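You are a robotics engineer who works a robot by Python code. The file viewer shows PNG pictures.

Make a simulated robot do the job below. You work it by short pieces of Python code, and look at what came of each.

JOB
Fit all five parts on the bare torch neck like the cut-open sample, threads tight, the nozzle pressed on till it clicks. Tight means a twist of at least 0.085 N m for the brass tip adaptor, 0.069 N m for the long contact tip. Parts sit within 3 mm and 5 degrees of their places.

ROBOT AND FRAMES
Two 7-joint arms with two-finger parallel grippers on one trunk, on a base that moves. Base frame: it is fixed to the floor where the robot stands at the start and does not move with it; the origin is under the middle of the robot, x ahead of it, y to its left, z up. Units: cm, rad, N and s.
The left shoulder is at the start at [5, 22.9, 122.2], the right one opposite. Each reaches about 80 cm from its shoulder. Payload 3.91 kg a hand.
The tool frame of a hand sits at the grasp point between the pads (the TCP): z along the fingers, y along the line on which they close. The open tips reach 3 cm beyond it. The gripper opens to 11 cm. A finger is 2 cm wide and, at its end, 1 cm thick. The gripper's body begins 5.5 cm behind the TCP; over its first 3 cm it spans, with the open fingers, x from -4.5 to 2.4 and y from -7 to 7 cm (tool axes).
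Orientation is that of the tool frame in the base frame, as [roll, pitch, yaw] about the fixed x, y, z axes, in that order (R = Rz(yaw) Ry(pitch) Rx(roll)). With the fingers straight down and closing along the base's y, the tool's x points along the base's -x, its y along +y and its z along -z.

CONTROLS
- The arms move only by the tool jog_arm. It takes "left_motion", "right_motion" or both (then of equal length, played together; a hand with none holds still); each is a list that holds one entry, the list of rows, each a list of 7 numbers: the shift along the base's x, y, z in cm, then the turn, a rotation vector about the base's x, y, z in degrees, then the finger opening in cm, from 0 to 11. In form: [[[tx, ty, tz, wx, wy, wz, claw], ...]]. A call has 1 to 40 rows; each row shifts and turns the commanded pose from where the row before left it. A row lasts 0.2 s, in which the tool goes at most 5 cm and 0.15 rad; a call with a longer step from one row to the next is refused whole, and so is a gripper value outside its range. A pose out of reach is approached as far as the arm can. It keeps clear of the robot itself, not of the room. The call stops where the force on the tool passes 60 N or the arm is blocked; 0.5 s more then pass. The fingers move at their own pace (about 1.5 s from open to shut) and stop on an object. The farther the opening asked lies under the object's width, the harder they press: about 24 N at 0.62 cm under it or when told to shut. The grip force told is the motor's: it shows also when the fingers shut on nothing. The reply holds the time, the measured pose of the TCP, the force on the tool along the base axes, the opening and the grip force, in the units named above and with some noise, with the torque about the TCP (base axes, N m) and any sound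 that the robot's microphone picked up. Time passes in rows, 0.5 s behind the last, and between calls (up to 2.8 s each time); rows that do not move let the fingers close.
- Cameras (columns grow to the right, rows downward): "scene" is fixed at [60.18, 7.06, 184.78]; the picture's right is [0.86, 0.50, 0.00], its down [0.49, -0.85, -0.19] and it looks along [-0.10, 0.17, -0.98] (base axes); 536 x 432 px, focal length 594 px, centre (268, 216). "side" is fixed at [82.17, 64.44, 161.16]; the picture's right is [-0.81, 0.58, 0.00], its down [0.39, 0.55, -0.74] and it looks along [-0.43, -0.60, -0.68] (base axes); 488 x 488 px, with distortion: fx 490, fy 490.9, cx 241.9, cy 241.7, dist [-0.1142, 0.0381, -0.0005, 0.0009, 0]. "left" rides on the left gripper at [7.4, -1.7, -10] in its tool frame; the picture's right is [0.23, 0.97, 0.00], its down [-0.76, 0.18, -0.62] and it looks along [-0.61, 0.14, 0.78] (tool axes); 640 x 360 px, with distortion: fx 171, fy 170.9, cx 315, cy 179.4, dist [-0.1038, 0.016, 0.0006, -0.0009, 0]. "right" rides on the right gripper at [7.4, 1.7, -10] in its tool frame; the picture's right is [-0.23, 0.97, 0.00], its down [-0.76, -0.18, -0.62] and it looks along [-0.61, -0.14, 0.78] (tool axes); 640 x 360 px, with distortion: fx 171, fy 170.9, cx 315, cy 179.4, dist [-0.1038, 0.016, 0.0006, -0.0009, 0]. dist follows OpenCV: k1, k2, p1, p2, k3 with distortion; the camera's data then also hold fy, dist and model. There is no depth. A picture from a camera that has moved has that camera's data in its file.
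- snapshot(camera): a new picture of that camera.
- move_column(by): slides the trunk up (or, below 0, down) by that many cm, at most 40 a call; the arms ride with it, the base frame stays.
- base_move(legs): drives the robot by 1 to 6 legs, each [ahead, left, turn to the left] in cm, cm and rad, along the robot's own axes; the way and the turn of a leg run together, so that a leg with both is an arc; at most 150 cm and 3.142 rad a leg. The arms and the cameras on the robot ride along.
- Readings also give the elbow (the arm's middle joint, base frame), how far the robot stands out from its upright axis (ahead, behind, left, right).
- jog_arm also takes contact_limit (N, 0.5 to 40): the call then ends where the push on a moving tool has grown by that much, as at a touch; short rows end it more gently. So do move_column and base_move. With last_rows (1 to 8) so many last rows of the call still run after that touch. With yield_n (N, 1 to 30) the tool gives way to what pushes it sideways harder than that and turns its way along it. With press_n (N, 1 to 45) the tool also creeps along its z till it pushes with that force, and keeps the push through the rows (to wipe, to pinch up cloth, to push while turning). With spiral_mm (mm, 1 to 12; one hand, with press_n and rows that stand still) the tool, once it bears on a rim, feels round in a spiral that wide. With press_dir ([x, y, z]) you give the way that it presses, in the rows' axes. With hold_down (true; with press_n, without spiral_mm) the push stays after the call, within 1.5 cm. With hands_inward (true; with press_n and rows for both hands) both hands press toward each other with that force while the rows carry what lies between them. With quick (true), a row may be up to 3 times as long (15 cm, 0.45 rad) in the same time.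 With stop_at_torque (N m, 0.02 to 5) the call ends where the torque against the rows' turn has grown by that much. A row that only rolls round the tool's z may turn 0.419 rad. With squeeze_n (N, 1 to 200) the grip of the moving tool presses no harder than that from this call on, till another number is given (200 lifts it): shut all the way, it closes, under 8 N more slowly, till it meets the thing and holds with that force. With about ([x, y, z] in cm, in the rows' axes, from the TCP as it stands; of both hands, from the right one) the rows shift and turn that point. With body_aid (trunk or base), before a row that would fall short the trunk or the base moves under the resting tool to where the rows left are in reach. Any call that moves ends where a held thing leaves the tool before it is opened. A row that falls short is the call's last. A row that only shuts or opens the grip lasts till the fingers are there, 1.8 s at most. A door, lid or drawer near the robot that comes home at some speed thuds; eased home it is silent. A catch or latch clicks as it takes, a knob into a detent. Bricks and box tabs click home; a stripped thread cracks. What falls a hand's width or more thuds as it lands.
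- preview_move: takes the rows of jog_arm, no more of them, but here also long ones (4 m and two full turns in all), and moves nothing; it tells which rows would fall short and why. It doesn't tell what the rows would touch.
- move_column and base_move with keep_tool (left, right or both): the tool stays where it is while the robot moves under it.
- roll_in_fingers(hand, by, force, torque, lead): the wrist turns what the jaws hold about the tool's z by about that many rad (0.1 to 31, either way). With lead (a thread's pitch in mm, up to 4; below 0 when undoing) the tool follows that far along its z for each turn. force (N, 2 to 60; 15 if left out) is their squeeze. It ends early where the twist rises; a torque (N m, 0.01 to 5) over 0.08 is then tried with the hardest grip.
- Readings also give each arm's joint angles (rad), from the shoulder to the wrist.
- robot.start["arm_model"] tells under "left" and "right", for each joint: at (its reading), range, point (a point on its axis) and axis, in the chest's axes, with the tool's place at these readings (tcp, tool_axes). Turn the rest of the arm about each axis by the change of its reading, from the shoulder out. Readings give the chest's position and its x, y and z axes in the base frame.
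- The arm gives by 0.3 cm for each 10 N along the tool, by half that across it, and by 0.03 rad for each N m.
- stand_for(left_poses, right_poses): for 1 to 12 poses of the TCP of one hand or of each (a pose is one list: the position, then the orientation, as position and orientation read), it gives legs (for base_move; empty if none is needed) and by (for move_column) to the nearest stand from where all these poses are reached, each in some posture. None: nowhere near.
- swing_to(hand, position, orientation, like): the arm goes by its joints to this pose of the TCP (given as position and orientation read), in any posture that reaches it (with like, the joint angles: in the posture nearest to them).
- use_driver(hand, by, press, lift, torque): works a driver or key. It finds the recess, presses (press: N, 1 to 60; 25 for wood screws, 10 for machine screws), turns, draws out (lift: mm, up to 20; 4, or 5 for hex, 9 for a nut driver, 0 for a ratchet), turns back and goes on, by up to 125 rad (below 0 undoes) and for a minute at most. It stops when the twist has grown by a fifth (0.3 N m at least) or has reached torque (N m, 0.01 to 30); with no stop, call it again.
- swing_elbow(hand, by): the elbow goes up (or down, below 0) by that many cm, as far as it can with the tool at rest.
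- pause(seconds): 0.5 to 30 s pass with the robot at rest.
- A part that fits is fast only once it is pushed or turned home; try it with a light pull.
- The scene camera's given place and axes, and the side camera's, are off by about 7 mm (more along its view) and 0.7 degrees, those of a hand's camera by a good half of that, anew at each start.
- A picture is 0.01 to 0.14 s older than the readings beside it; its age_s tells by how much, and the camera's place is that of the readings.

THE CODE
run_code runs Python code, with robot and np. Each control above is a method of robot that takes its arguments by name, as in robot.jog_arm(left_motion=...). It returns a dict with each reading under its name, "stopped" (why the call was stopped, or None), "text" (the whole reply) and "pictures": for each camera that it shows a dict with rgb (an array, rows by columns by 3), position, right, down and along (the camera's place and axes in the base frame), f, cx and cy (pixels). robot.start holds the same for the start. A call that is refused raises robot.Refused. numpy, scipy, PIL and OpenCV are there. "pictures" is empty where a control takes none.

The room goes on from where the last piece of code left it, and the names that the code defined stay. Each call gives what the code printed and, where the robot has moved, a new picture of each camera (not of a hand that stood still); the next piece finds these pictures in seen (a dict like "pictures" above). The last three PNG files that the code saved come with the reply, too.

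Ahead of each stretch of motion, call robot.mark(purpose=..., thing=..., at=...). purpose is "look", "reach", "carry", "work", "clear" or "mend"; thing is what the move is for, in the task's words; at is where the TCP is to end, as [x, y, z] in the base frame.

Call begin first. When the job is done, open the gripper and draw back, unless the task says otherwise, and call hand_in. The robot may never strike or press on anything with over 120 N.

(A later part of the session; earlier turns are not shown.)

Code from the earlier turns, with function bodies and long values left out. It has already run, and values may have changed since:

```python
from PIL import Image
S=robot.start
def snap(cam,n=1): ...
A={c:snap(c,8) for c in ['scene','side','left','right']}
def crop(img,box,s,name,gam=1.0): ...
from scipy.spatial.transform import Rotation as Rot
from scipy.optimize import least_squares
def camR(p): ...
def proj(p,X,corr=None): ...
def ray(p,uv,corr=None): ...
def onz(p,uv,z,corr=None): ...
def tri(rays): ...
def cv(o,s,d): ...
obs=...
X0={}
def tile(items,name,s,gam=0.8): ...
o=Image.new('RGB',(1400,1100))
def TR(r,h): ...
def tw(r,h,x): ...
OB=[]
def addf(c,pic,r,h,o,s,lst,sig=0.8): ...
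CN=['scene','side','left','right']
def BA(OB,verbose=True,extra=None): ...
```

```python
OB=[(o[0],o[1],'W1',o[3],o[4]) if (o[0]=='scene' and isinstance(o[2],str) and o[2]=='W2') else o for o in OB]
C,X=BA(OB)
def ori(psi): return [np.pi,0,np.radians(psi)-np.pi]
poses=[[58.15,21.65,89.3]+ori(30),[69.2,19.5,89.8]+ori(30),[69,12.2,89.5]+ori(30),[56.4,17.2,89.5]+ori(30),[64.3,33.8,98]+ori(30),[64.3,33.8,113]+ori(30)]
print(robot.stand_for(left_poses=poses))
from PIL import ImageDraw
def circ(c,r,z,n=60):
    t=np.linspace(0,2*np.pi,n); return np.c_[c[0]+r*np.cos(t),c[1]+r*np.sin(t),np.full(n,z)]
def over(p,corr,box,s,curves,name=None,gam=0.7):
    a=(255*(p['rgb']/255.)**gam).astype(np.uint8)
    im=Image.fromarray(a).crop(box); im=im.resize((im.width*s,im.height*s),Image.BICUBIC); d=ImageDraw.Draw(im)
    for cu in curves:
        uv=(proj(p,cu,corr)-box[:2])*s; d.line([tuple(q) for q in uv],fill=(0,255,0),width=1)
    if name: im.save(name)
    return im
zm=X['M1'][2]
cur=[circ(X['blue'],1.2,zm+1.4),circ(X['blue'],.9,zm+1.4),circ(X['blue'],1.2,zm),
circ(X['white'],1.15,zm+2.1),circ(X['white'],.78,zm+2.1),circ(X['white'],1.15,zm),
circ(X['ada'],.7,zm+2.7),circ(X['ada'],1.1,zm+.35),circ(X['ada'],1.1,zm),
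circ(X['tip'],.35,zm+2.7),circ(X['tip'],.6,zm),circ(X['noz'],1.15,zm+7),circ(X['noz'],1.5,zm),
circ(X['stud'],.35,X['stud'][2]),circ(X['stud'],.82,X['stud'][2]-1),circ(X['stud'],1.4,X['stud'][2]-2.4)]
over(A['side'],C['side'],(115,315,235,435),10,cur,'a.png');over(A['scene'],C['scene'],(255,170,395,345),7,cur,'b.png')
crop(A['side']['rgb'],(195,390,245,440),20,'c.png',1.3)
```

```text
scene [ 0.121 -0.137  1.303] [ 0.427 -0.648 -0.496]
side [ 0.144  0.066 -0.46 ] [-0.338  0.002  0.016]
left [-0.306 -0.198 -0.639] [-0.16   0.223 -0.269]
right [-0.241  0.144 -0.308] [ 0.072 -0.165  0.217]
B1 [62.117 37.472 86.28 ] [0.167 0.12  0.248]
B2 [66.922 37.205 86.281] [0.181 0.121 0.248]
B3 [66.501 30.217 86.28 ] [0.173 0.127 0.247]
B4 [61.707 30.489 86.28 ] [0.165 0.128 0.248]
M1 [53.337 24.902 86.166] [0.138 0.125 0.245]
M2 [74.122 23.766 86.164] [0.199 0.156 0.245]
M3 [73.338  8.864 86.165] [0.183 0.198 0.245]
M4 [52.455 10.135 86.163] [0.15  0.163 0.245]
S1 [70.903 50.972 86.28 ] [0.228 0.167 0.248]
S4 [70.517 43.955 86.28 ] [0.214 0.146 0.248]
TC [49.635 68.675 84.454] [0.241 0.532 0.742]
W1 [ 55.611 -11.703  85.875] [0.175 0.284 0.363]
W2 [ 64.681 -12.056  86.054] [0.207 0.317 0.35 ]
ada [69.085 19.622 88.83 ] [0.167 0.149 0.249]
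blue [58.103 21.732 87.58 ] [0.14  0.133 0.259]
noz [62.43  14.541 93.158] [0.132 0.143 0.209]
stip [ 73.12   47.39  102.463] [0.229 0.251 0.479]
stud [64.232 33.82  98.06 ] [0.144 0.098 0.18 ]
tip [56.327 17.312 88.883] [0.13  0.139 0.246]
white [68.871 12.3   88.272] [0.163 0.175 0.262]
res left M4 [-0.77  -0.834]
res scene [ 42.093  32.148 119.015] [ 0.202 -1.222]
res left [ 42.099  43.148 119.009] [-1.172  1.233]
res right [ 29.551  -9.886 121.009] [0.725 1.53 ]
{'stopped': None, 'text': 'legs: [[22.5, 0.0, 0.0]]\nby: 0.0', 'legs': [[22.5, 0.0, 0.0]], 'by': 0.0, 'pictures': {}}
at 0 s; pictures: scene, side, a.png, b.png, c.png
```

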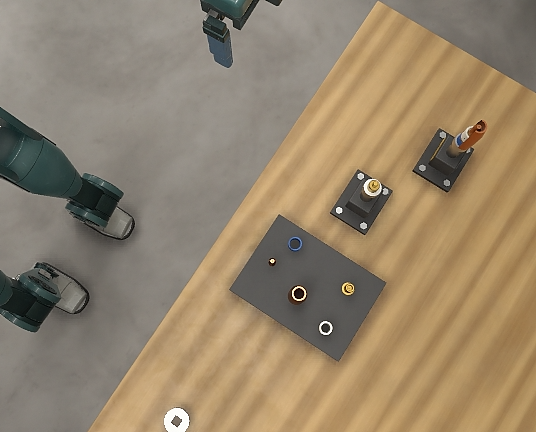

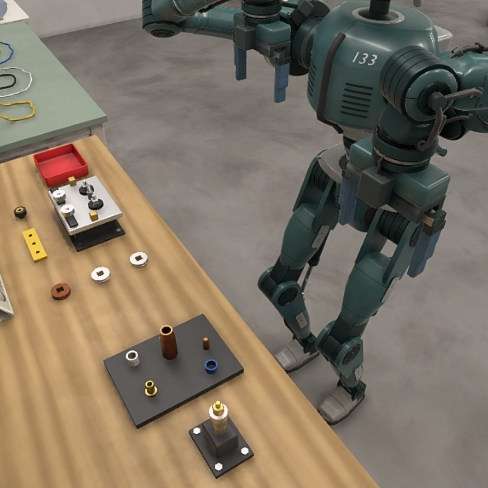

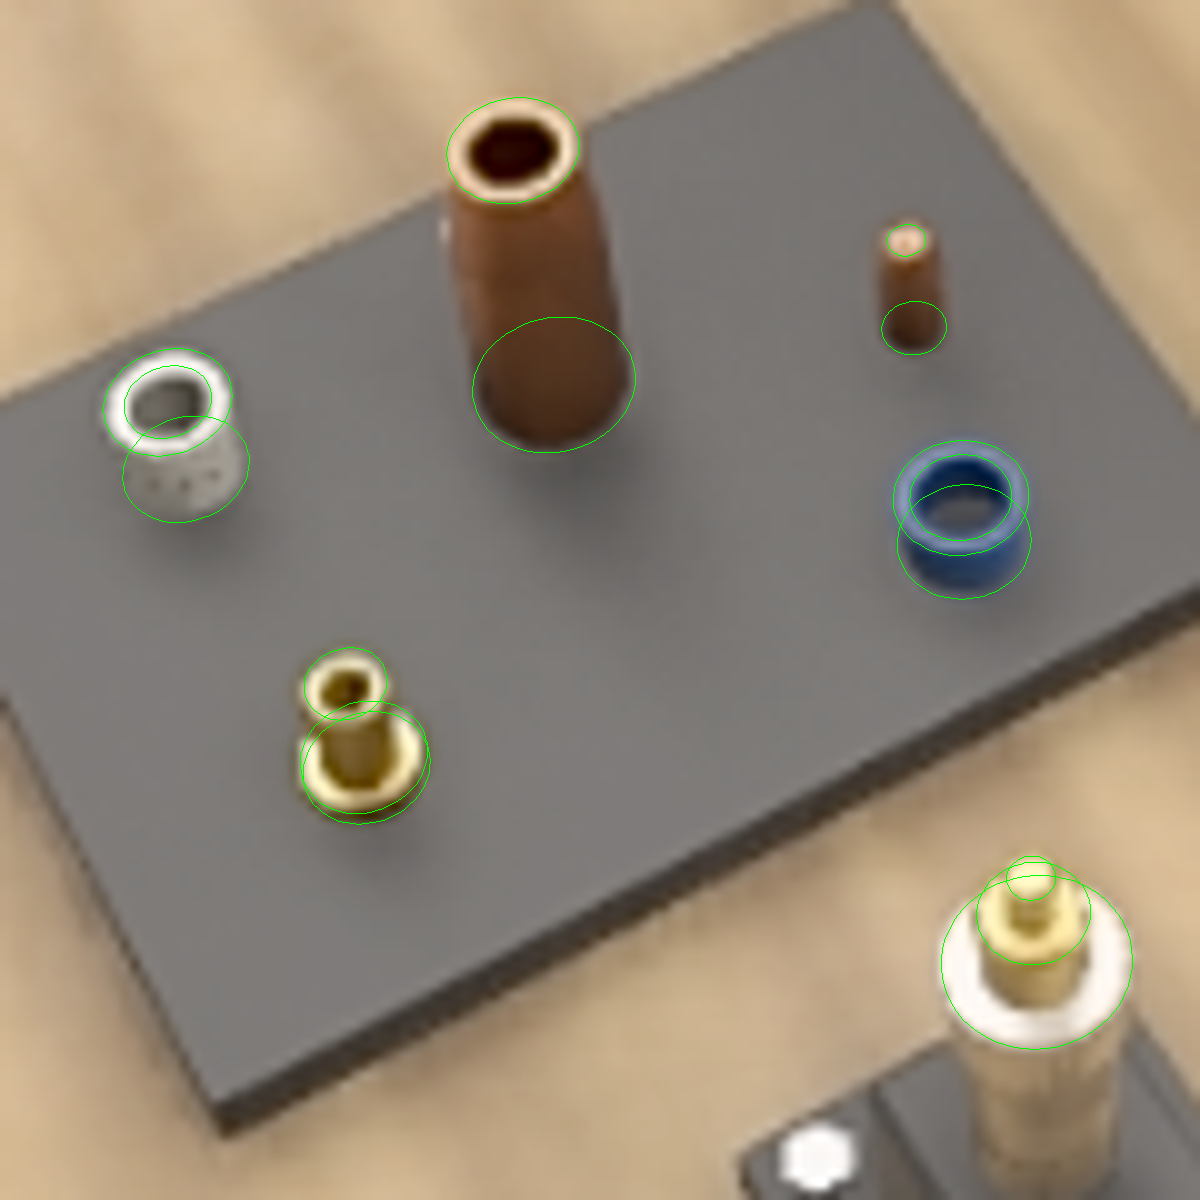

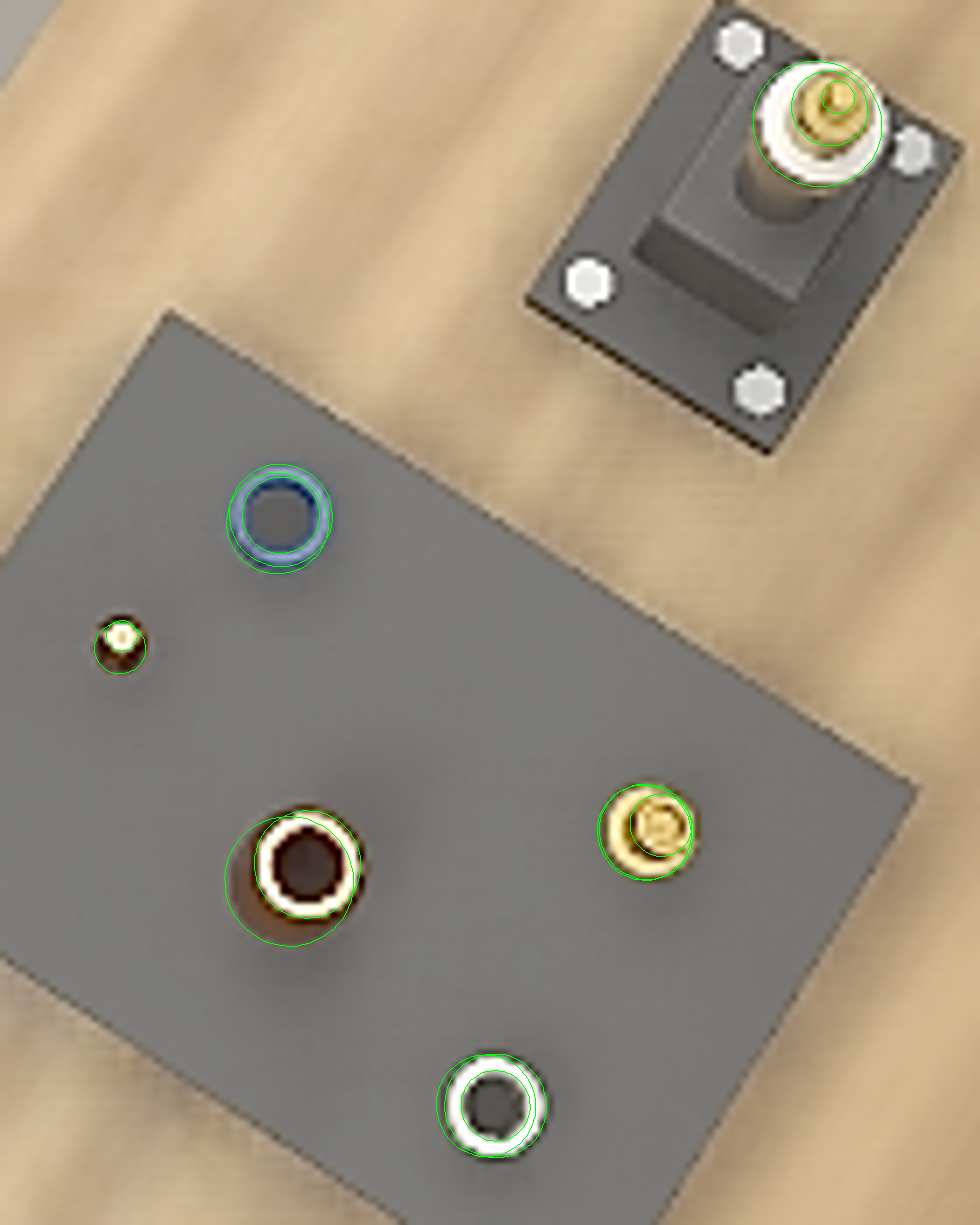

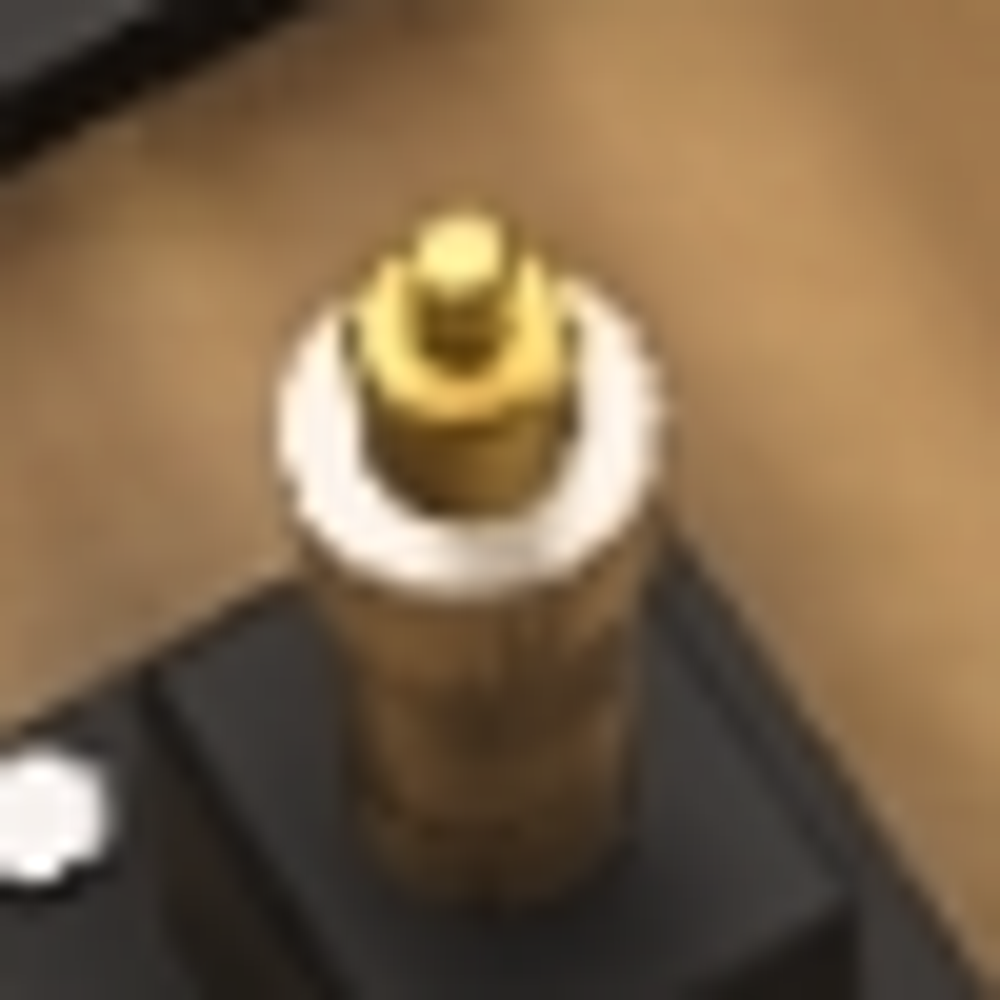

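```python
def show(r,h='left'):
    p,R=TR(r,h); psi=np.degrees(np.arctan2(-R[1,0],-R[0,0]))
    print('t',r['t'],'stop',r['stopped'],'| p',p,'psi %.2f'%psi,'zaxis',np.degrees(R[:2,2]),'F',r[h+'_contact_force'],'T',r[h+'_ft_torque'],'w',r[h+'_gripper_width'],'g',r[h+'_gripper_force'],'q',r[h+'_joint angles'])
robot.mark(purpose='reach',thing='blue insulator ring',at=[58.1,21.7,89.5])
r=robot.base_move(legs=[[22,0,0]]); print(r['text']); L=r
V={}
def grab(name,r,cams=('left','side','scene'),n=5):
    V[name]={c:snap(c,n) for c in cams}; V[name]['r']=r; return V[name]
v=grab('v1',r,('left','side','scene','right'))
crop(v['left']['rgb'],(200,20,440,200),6,'a.png',0.8)
```

```text
t: 2.0
left_position: [63.42, 37.44, 121.96]
left_orientation: [-3.141, 0.0, 3.136]
left_contact_force: [0.0, 0.3, 0.2]
left_ft_torque: [0.02, 0.02, -0.01]
left_gripper_width: 11.02
left_gripper_force: 0.1
left_joint angles: [-0.346, 2.178, 0.532, 1.696, 2.147, -1.602, 0.401]
left_elbow: [35.31, 47.65, 138.99]
right_position: [50.58, -4.67, 124.01]
right_orientation: [3.141, -0.001, 3.136]
right_contact_force: [-0.6, -0.2, -0.2]
right_ft_torque: [0.0, 0.0, -0.01]
right_gripper_width: 11.01
right_gripper_force: 0.0
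right_joint angles: [1.798, 0.318, -1.049, 1.995, -1.091, 1.991, -1.3]
right_elbow: [55.76, -31.19, 129.79]
trunk travel left (down, up): [-44.1, 6.2]
robot x, y, heading: [22.16, 0.03, -0.006]
stands out: [45.7, 29.5, 55.0, 37.4]
chest position: [22.07, -0.09, 122.09]
chest axes: [[1.0, -0.0054, -0.0006], [0.0054, 1.0, 0.0], [0.0006, 0.0, 1.0]]
at 2 s; pictures: scene, right, left, side, a.png
```

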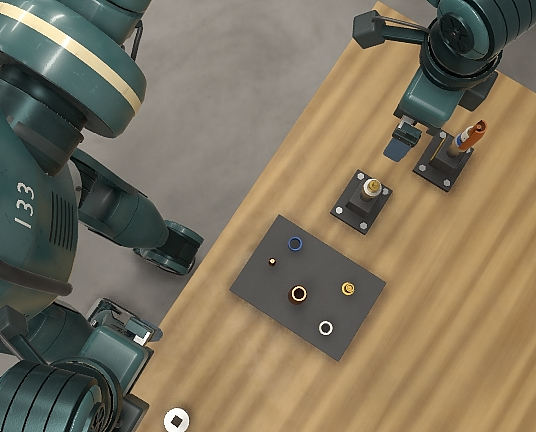

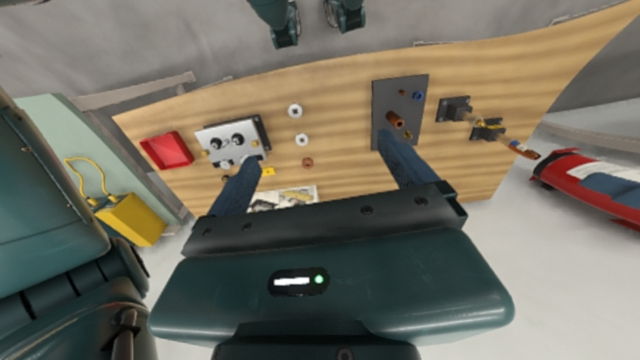

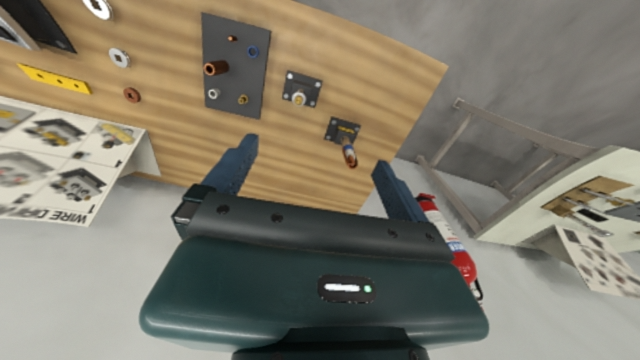

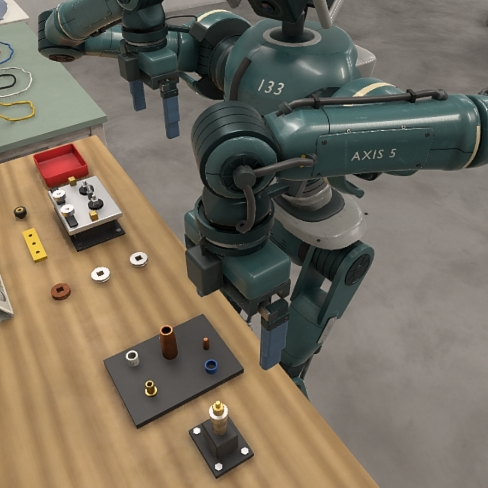

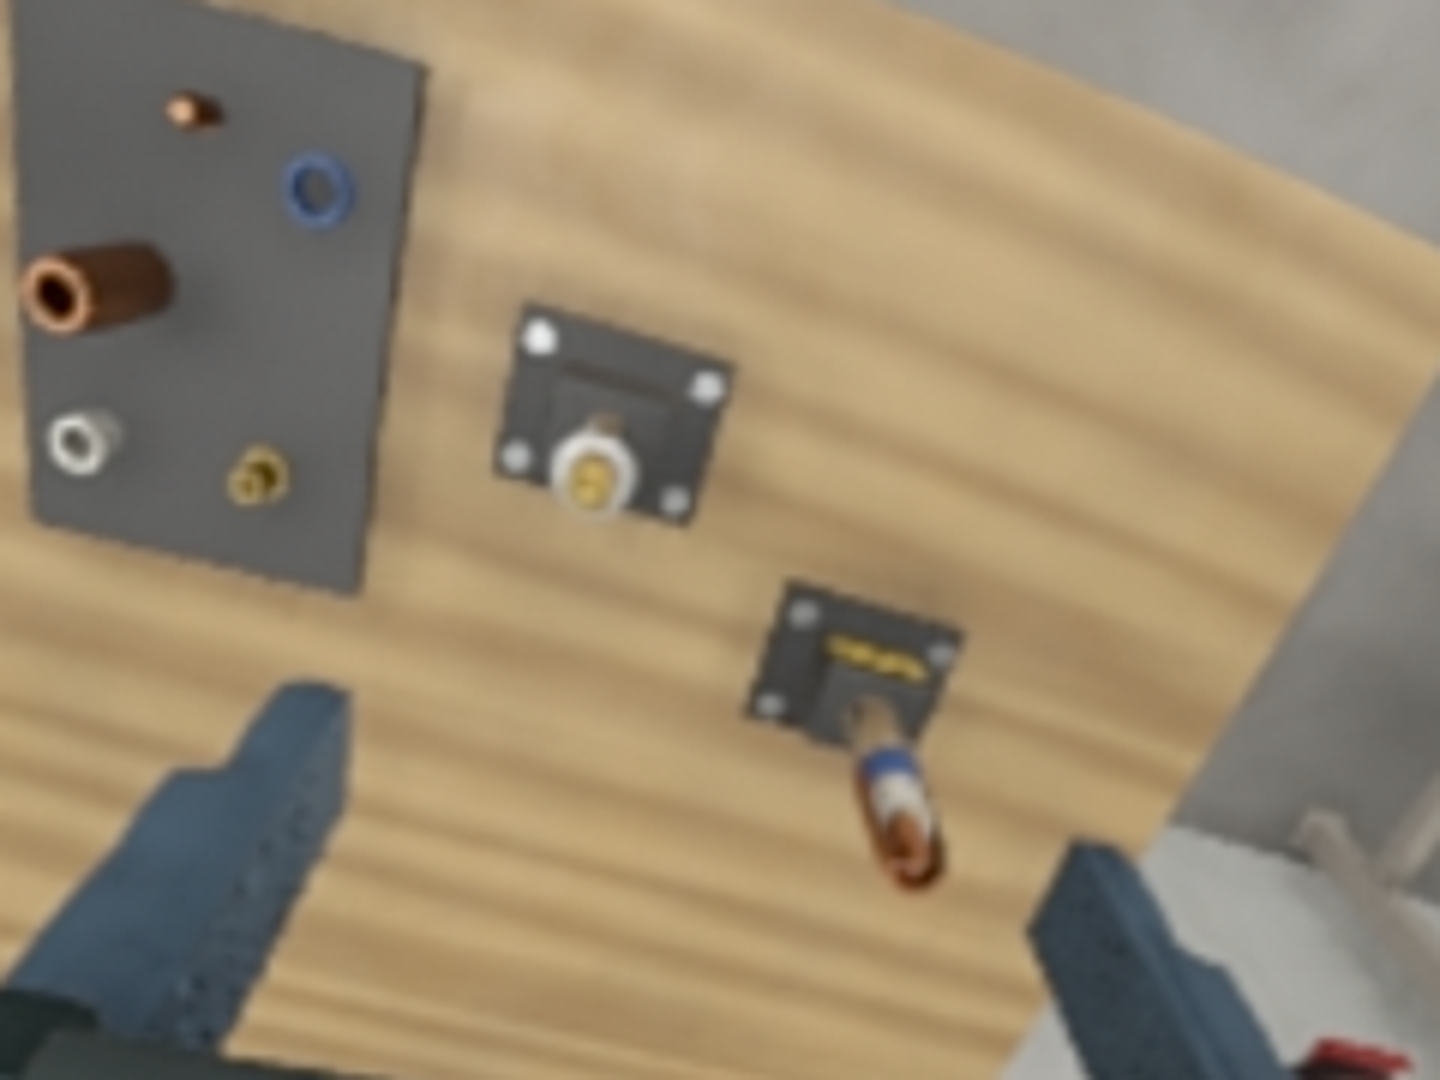

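```python
def addp(c,pic,o,s,d,sig=0.5):
    for k,uv in cv(o,s,d).items(): OB.append((c,pic,k,uv,sig))
addp('left',v['left'],(200,20),6,dict(M1=(422,68),M2=(356,595),M3=(32,520),tip=(181,110),blue=(314,190),noz=(57,294),white=(77,444),ada=(248,486),B4=(540,337),B1=(707,386),B3=(515,457),B2=(675,500),S4=(803,612),S1=(941,654),S3=(769,705),stud=(592,486),stip=(913,862)))
tile([(v['scene']['rgb'],(375,100,435,170)),(v['side']['rgb'],(245,300,305,380))],'a.png',10)
crop(v['side']['rgb'],(120,65,200,145),10,'b.png',.7)
crop(v['right']['rgb'],(360,60,560,180),7,'c.png',.8)
```

```text
at 2 s; pictures: a.png, b.png, c.png
```

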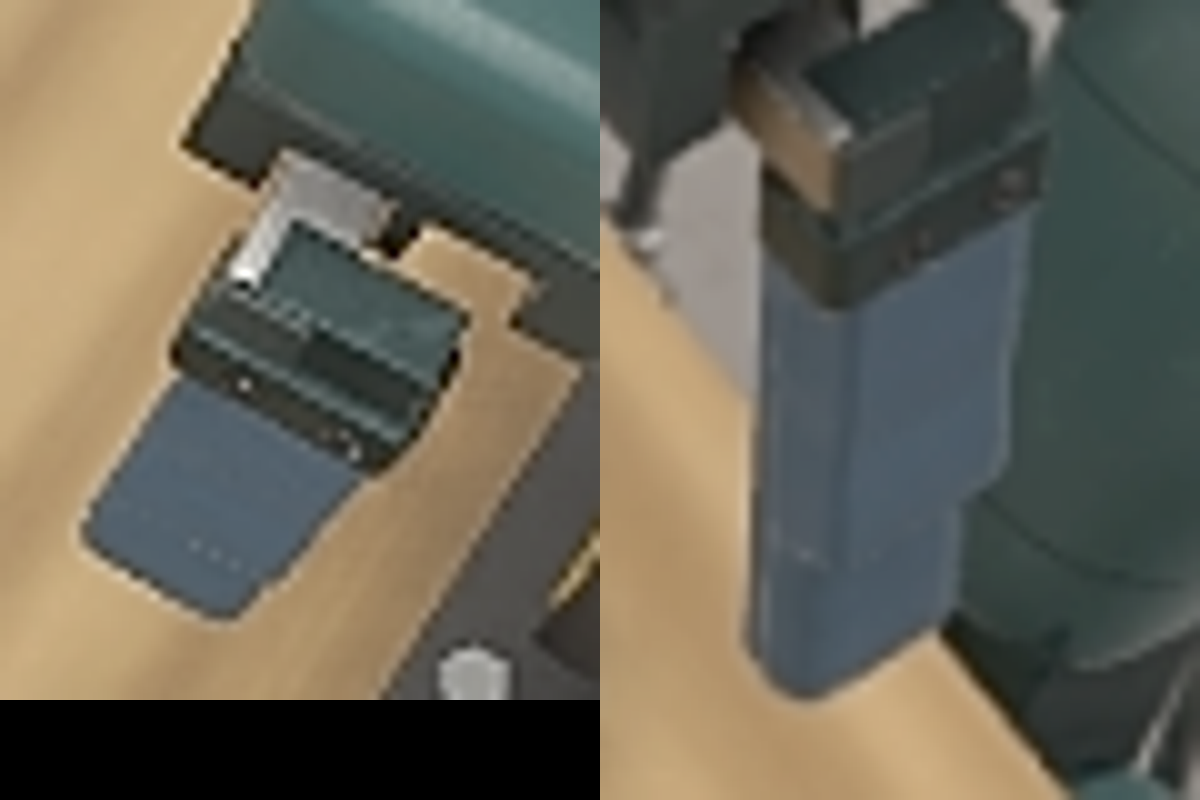

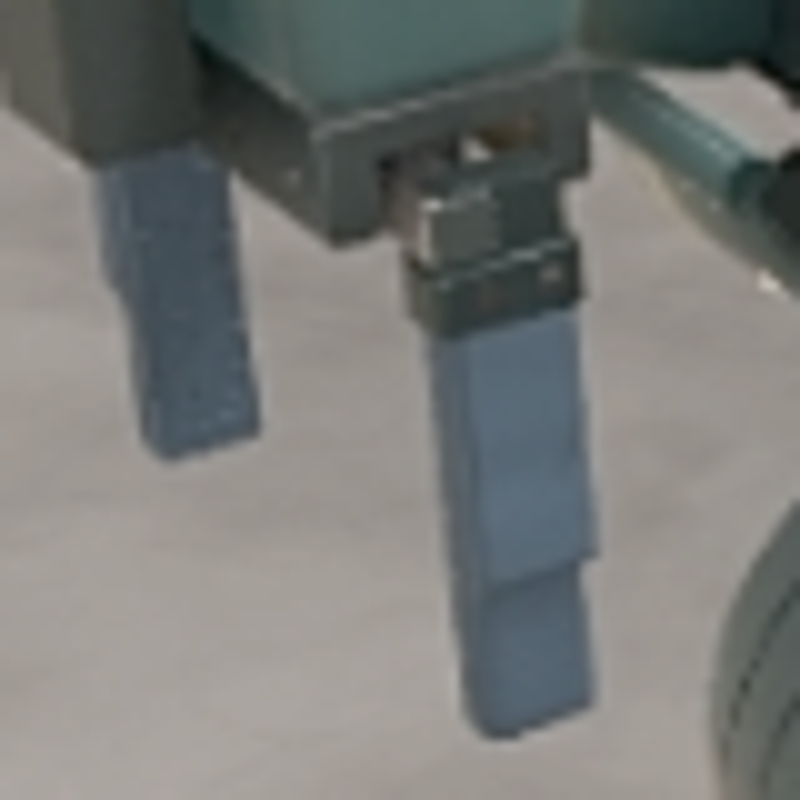

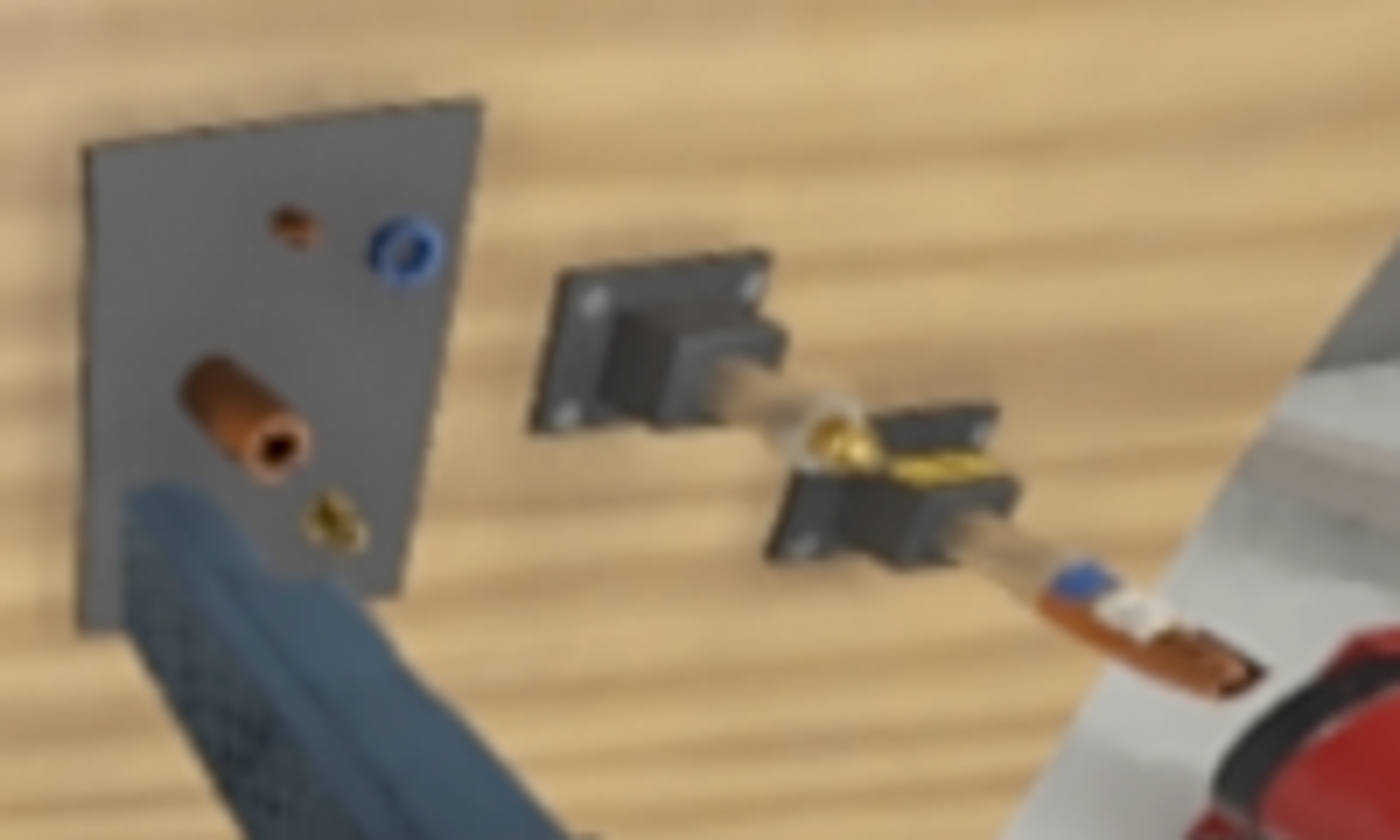

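```python
addf('side',v['side'],v['r'],'left',(185,300),10,[((-1,6.5,3),(800,708)),((1,6.5,3),(950,615)),((-1,5.5,3),(742,657))],1.2)
addf('side',v['side'],v['r'],'right',(120,65),10,[((-1,-5.5,3),(168,464)),((1,-5.5,3),(262,436)),((-1,-6.5,3),(141,442)),((-1,6.5,3),(495,743)),((1,6.5,3),(596,707)),((-1,5.5,3),(465,720))])
addp('right',v['right'],(360,60),7,dict(M1=(485,99),M4=(88,150),M3=(85,635),M2=(401,596),blue=(409,254),noz=(277,447),B4=(594,300),B1=(753,286),B3=(567,414),S1=(982,432),S3=(803,545),stud=(863,455)),0.7)
C,X=BA(OB)
for pic,rr,h in [(A['left'],S,'left'),(v['left'],v['r'],'left'),(A['right'],S,'right'),(v['right'],v['r'],'right')]:
    p,R=TR(rr,h); print(h,R.T@(pic['position']-p), R.T@pic['along'],R.T@pic['right'])
print(seen['left']['position'],v['left']['position'],r['pictures'].keys())
def FK(r,h='left'):
    m=S['arm_model'][h]; q=np.array(r[h+'_joint angles'])-m['at']; R=np.eye(3); t=np.zeros(3)
    for i in range(7):
        Ri=Rot.from_rotvec(np.array(m['axis'][i])/np.linalg.norm(m['axis'][i])*q[i]).as_matrix(); pt=np.array(m['point'][i])
        t=t+R@(pt-Ri@pt); R=R@Ri
    Rc=np.array(r['chest axes']).T
    return Rc@(R@m['tcp']+t)+r['chest position'], Rc@R@np.array(m['tool_axes']).T
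print(FK(S)[0],FK(r)[0],r['left_position'])
def Rpsi(psi): return Rot.from_euler('xyz',ori(psi)).as_matrix()
def rows_path(p0,R0,pts,R1,w0,w1,vmax=3.5,wmax=7.0,nmin=2):
    pts=np.array([p0]+list(pts),float)
    if len(pts)>2:
        for it in range(3):
            q=[pts[0]]
            for i in range(len(pts)-1):
                if i>0: q.append(.75*pts[i]+.25*pts[i+1])
                if i<len(pts)-2: q.append(.25*pts[i]+.75*pts[i+1])
            q.append(pts[-1]); pts=np.array(q)
    s=np.r_[0,np.cumsum(np.linalg.norm(np.diff(pts,axis=0),axis=1))]
    rv=np.degrees(Rot.from_matrix(R1@R0.T).as_rotvec())
    n=int(max(nmin,np.ceil(1.5*s[-1]/vmax),np.ceil(1.5*np.linalg.norm(rv)/wmax)))
    u=np.linspace(0,1,n+1); u=u*u*(3-2*u)
    Pn=np.c_[[np.interp(u*s[-1],s,pts[:,k]) for k in range(3)]].T
    return [[*map(float,Pn[i+1]-Pn[i]),*map(float,rv*(u[i+1]-u[i])),float(w0+(w1-w0)*min(1,(i+1)/n*1.3))] for i in range(n)],Pn
p0,R0=TR(r,'left')
rows,_=rows_path(p0,R0,[[58.1,21.7,89.5]],Rpsi(25),11,4.2)
print(robot.preview_move(left_motion=[rows])['text'])
```

```text
scene [ 0.093 -0.2    1.267] [ 0.5   -0.664 -0.527]
side [ 0.113  0.044 -0.6  ] [-0.307 -0.004  0.005]
left [-0.359 -0.109 -0.881] [-0.281  0.091 -0.299]
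right [-0.224  0.18  -0.373] [-0.021 -0.069  0.339]
B1 [62.157 37.467 86.117] [0.096 0.092 0.185]
B2 [66.968 37.193 86.117] [0.098 0.093 0.185]
B3 [66.555 30.184 86.117] [0.096 0.096 0.184]
B4 [61.75  30.477 86.117] [0.101 0.099 0.185]
M1 [53.378 24.888 86.021] [0.099 0.099 0.168]
M2 [74.179 23.717 86.018] [0.108 0.106 0.169]
M3 [73.382  8.786 86.02 ] [0.104 0.125 0.168]
M4 [52.471 10.06  86.019] [0.114 0.119 0.168]
S1 [70.975 50.983 86.117] [0.122 0.123 0.185]
S3 [75.376 43.699 86.09 ] [0.147 0.17  0.415]
S4 [70.574 43.965 86.116] [0.117 0.112 0.185]
TC [49.63  68.921 84.079] [0.198 0.481 0.64 ]
W1 [ 55.609 -11.811  85.774] [0.146 0.207 0.316]
W2 [ 64.709 -12.19   85.92 ] [0.176 0.279 0.311]
ada [69.149 19.592 88.716] [0.095 0.106 0.197]
blue [58.139 21.692 87.474] [0.092 0.098 0.187]
noz [62.457 14.493 93.047] [0.081 0.094 0.152]
stip [ 73.185  47.42  102.252] [0.128 0.157 0.308]
stud [64.263 33.807 97.903] [0.074 0.077 0.149]
tip [56.352 17.26  88.766] [0.091 0.102 0.181]
white [68.922 12.243 88.142] [0.095 0.117 0.198]
res scene [ 42.093  32.148 119.015] [ 0.202 -1.393]
res left [ 40.093  32.149 119.011] [ 1.685 -0.086]
res left [ 42.099  43.148 119.009] [-1.841  0.742]
res right [ 29.551  -9.886 121.009] [1.079 1.357]
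res left M1 [-0.066 -1.036]
res left stud [-0.745  0.139]
res left stip [0.731 0.245]
res right stud [ 1.188 -0.224]
left [  7.219  -1.73  -10.023] [-0.605  0.144  0.783] [ 0.23   0.973 -0.001]
left [  7.23   -1.856 -10.029] [-0.607  0.144  0.782] [ 0.229  0.974 -0.002]
right [  7.331   1.872 -10.002] [-0.608 -0.142  0.781] [-0.226  0.974  0.001]
right [  7.331   1.955 -10.122] [-0.606 -0.142  0.783] [-0.228  0.974  0.   ]
[ 56.18  35.63 131.99] [ 56.18  35.63 131.99] dict_keys([])
[ 41.085  37.668 122.075] [ 63.428  37.336 121.951] [63.42, 37.44, 121.96]
every row is in reach
at 2 s; pictures: scene, side
```

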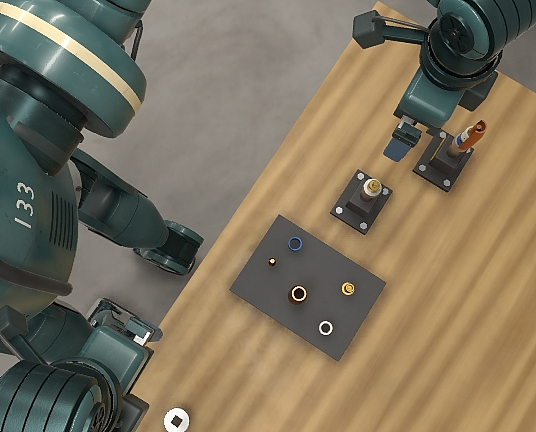

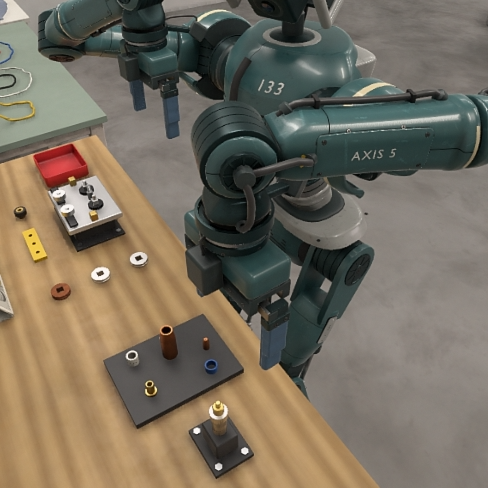

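```python
MT=[]
def addmount(pic,rr):
    p,R=TR(rr,'left'); MT.append((R.T@(pic['position']-p),R.T@camR(pic).T))
addmount(A['left'],S); addmount(v['left'],v['r'])
def tcp_of(pic):
    t=np.mean([m[0] for m in MT],0); Rm=Rot.from_matrix([m[1] for m in MT]).mean().as_matrix()
    R=camR(pic).T@Rm.T; return pic['position']-R@t,R
W=11.0
def jog(rows,quiet=False,**kw):
    global L,W,LP
    r=robot.jog_arm(left_motion=[rows],**kw); L=r; W=rows[-1][6]
    LP=snap('left'); addmount(LP,r)
    if not quiet:
        show(r); p,R=tcp_of(LP); print('   cam-tcp',p,'psi %.2f'%np.degrees(np.arctan2(-R[1,0],-R[0,0])),np.degrees(R[:2,2]))
        ex=[l for l in r['text'].split('\n') if not l.startswith(('t:','left_pos','left_ori','left_contact_force:','left_ft_torque:','left_grip','left_joint','left_elbow','right_','trunk t','robot x','stands','chest'))]
        if ex: print('   ',ex)
    return r
LP=v['left']
def go(pts,psi,w=None,vmax=3.5,wmax=7.0,nmin=2,**kw):
    p0,R0=tcp_of(LP)
    rows,_=rows_path(p0,R0,pts,Rpsi(psi) if np.isscalar(psi) else psi,W,W if w is None else w,vmax,wmax,nmin)
    return jog(rows,**kw)
robot.mark(purpose='reach',thing='blue insulator ring',at=[58.14,21.69,89.4])
r=go([[60.0,26.0,103.5]],25,4.4,vmax=4.5)
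v=grab('v2',r)
crop(v['left']['rgb'],(150,0,450,200),5,'a.png',0.8)
```

```text
t 4.0 stop None | p [ 60.23  25.98 103.5 ] psi 25.01 zaxis [-0.059  0.263] F [0.0, 0.1, 0.3] T [0.03, 0.0, 0.0] w 4.48 g 0.1 q [-0.679, 2.339, 0.471, 2.126, 1.93, -1.0, 1.325]
   cam-tcp [ 60.167  25.883 103.472] psi 24.96 [-0.059  0.251]
    ["left joints allow a turn about the tool's z of: [4.363, -1.745]"]
at 4 s; pictures: scene, left, side, a.png
```

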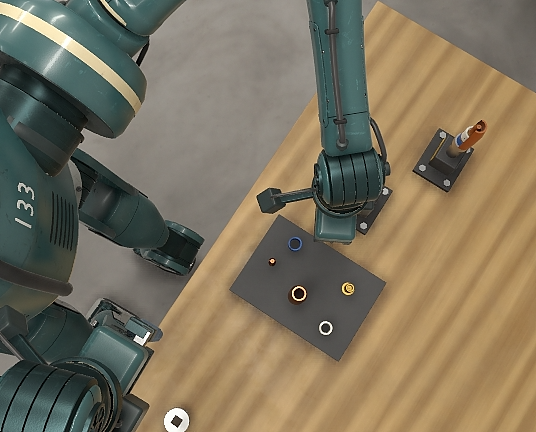

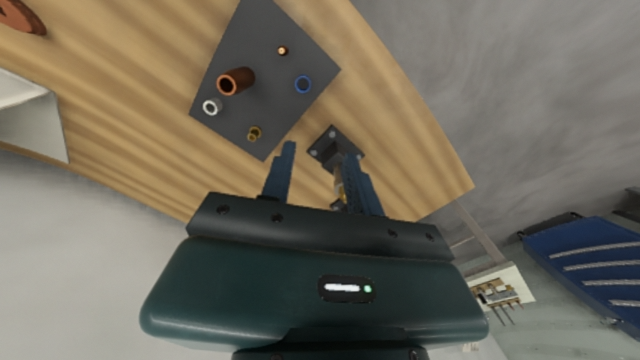

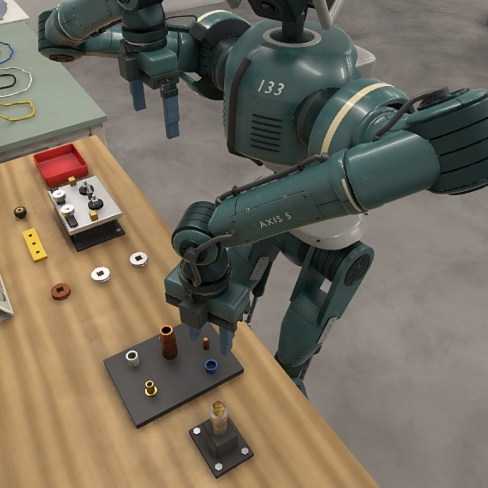

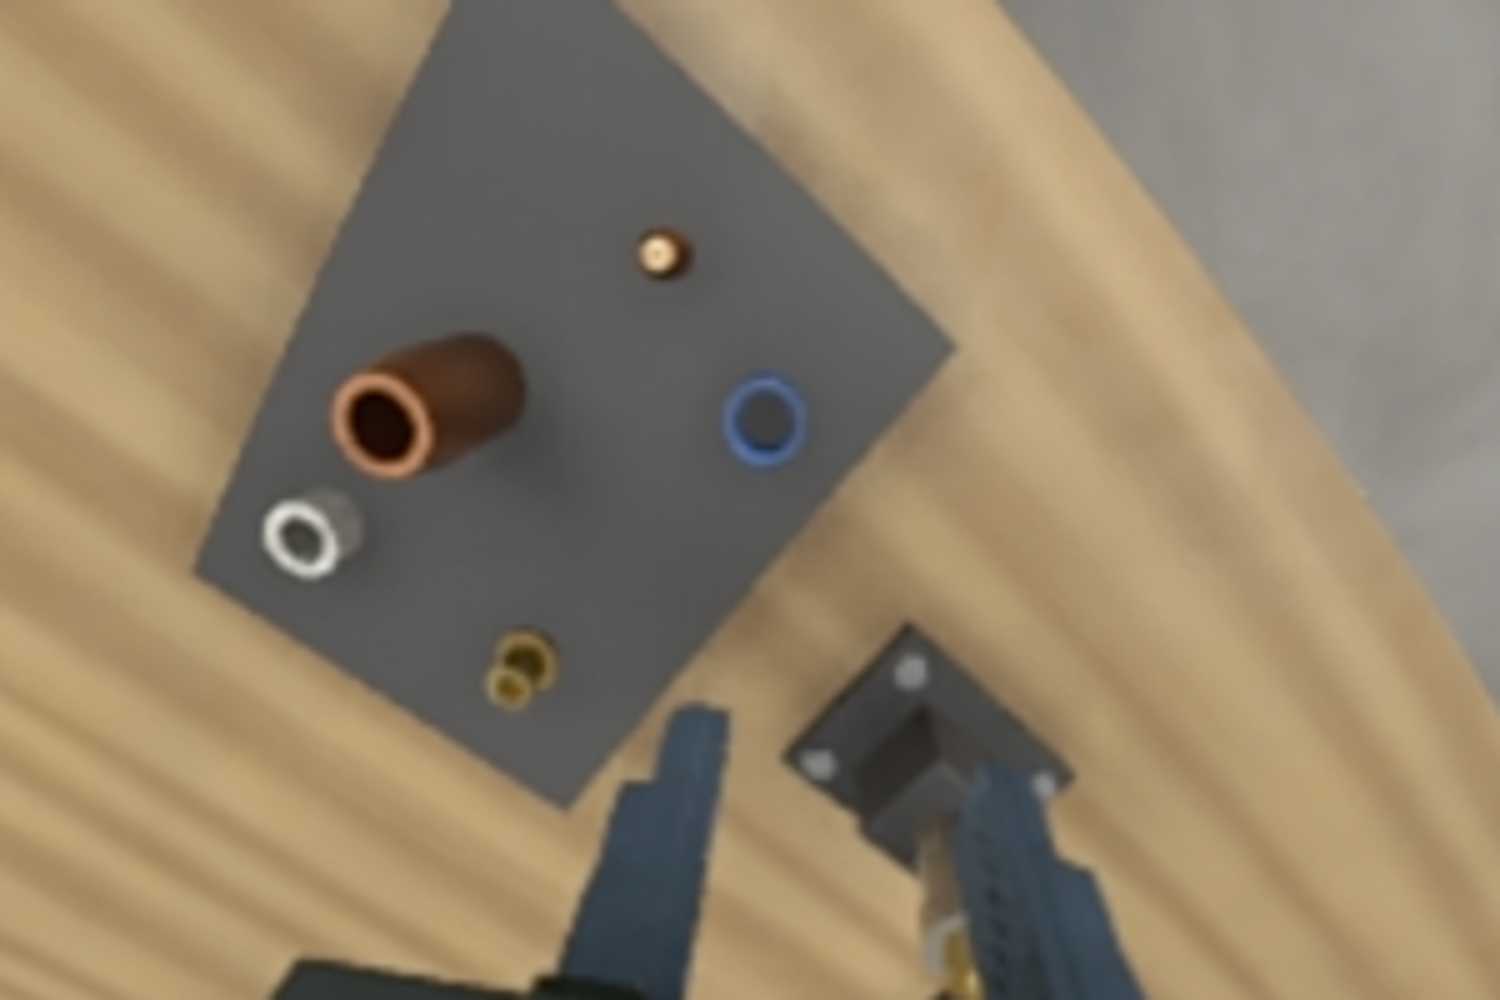

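```python
addp('left',v['left'],(150,0),5,dict(M1=(957,347),M2=(566,812),M3=(192,570),tip=(658,253),blue=(764,420),noz=(382,426),white=(301,539),ada=(509,687),B4=(911,672),B3=(819,765),B1=(1042,785)),0.35)
C,X=BA(OB)
s_=X['stip']; zb=X['stud'][2]-1.0
cur=[circ(s_,1.4,zb-1.4),circ(s_,1.2,zb-1.4),circ(s_,1.2,zb),circ(s_,1.15,zb+.4),circ(s_,1.15,zb+2.5),circ(s_,.35,zb+5.4),circ(s_,1.15,zb+5.6)]
over(A['scene'],C['scene'],(440,112,495,165),18,cur,'a.png')
over(A['right'],C['right'],(465,180,510,225),20,cur,'b.png')
def fing(p,R,w):
    cs=[]
    for s in(-1,1):
        cs.append(p+np.array([[1,s*w/2,-2],[1,s*w/2,3],[-1,s*w/2,3],[-1,s*w/2,-2]])@R.T)
        cs.append(p+np.array([[1,s*w/2,3],[1,s*(w/2+1),3],[-1,s*(w/2+1),3],[-1,s*w/2,3]])@R.T)
    return cs
def hcat(ims,name):
    o=Image.new('RGB',(sum(i.width for i in ims),max(i.height for i in ims))); x=0
    for i in ims: o.paste(i,(x,0)); x+=i.width
    o.save(name)
p,R=tcp_of(LP)
hcat([over(v['left'],C['left'],(265,125,375,205),8,fing(p,R,4.48)),over(v['side'],C['side'],(180,310,240,370),10,fing(p,R,4.48))],'c.png')
```

```text
scene [ 0.179 -0.336  1.263] [ 0.609 -0.594 -0.537]
side [ 0.13   0.034 -0.599] [-0.302  0.013 -0.021]
left [-0.346 -0.112 -0.743] [-0.379  0.159 -0.245]
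right [-0.204  0.179 -0.37 ] [-0.014 -0.003  0.393]
B1 [62.134 37.414 86.027] [0.075 0.076 0.125]
B2 [66.965 37.144 86.029] [0.081 0.077 0.125]
B3 [66.568 30.135 86.031] [0.074 0.07  0.124]
B4 [61.742 30.425 86.028] [0.073 0.073 0.125]
M1 [53.35  24.856 85.985] [0.066 0.07  0.122]
M2 [74.209 23.65  85.983] [0.087 0.073 0.121]
M3 [73.377  8.692 85.983] [0.082 0.079 0.122]
M4 [52.467 10.009 85.982] [0.095 0.088 0.122]
S1 [70.968 50.924 86.029] [0.11  0.11  0.126]
S3 [75.371 43.644 86.012] [0.134 0.164 0.382]
S4 [70.569 43.911 86.028] [0.104 0.098 0.126]
TC [49.62  68.852 83.961] [0.191 0.47  0.615]
W1 [ 55.606 -11.888  85.731] [0.132 0.177 0.309]
W2 [ 64.713 -12.236  85.898] [0.165 0.264 0.301]
ada [69.162 19.575 88.717] [0.074 0.066 0.135]
blue [58.126 21.639 87.402] [0.063 0.063 0.144]
noz [62.469 14.463 93.027] [0.06  0.063 0.12 ]
stip [ 73.186  47.407 102.158] [0.123 0.158 0.271]
stud [64.261 33.775 97.867] [0.064 0.065 0.13 ]
tip [56.342 17.217 88.707] [0.061 0.065 0.148]
white [68.924 12.188 88.09 ] [0.073 0.071 0.14 ]
res scene [ 42.093  32.148 119.015] [ 0.157 -1.395]
res left [ 42.099  43.148 119.009] [-1.312  1.073]
res right [ 29.551  -9.886 121.009] [1.089 1.297]
res left M1 [ 0.01  -1.276]
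res left stip [0.898 0.27 ]
res right stud [ 1.275 -0.178]
at 4 s; pictures: a.png, b.png, c.png
```

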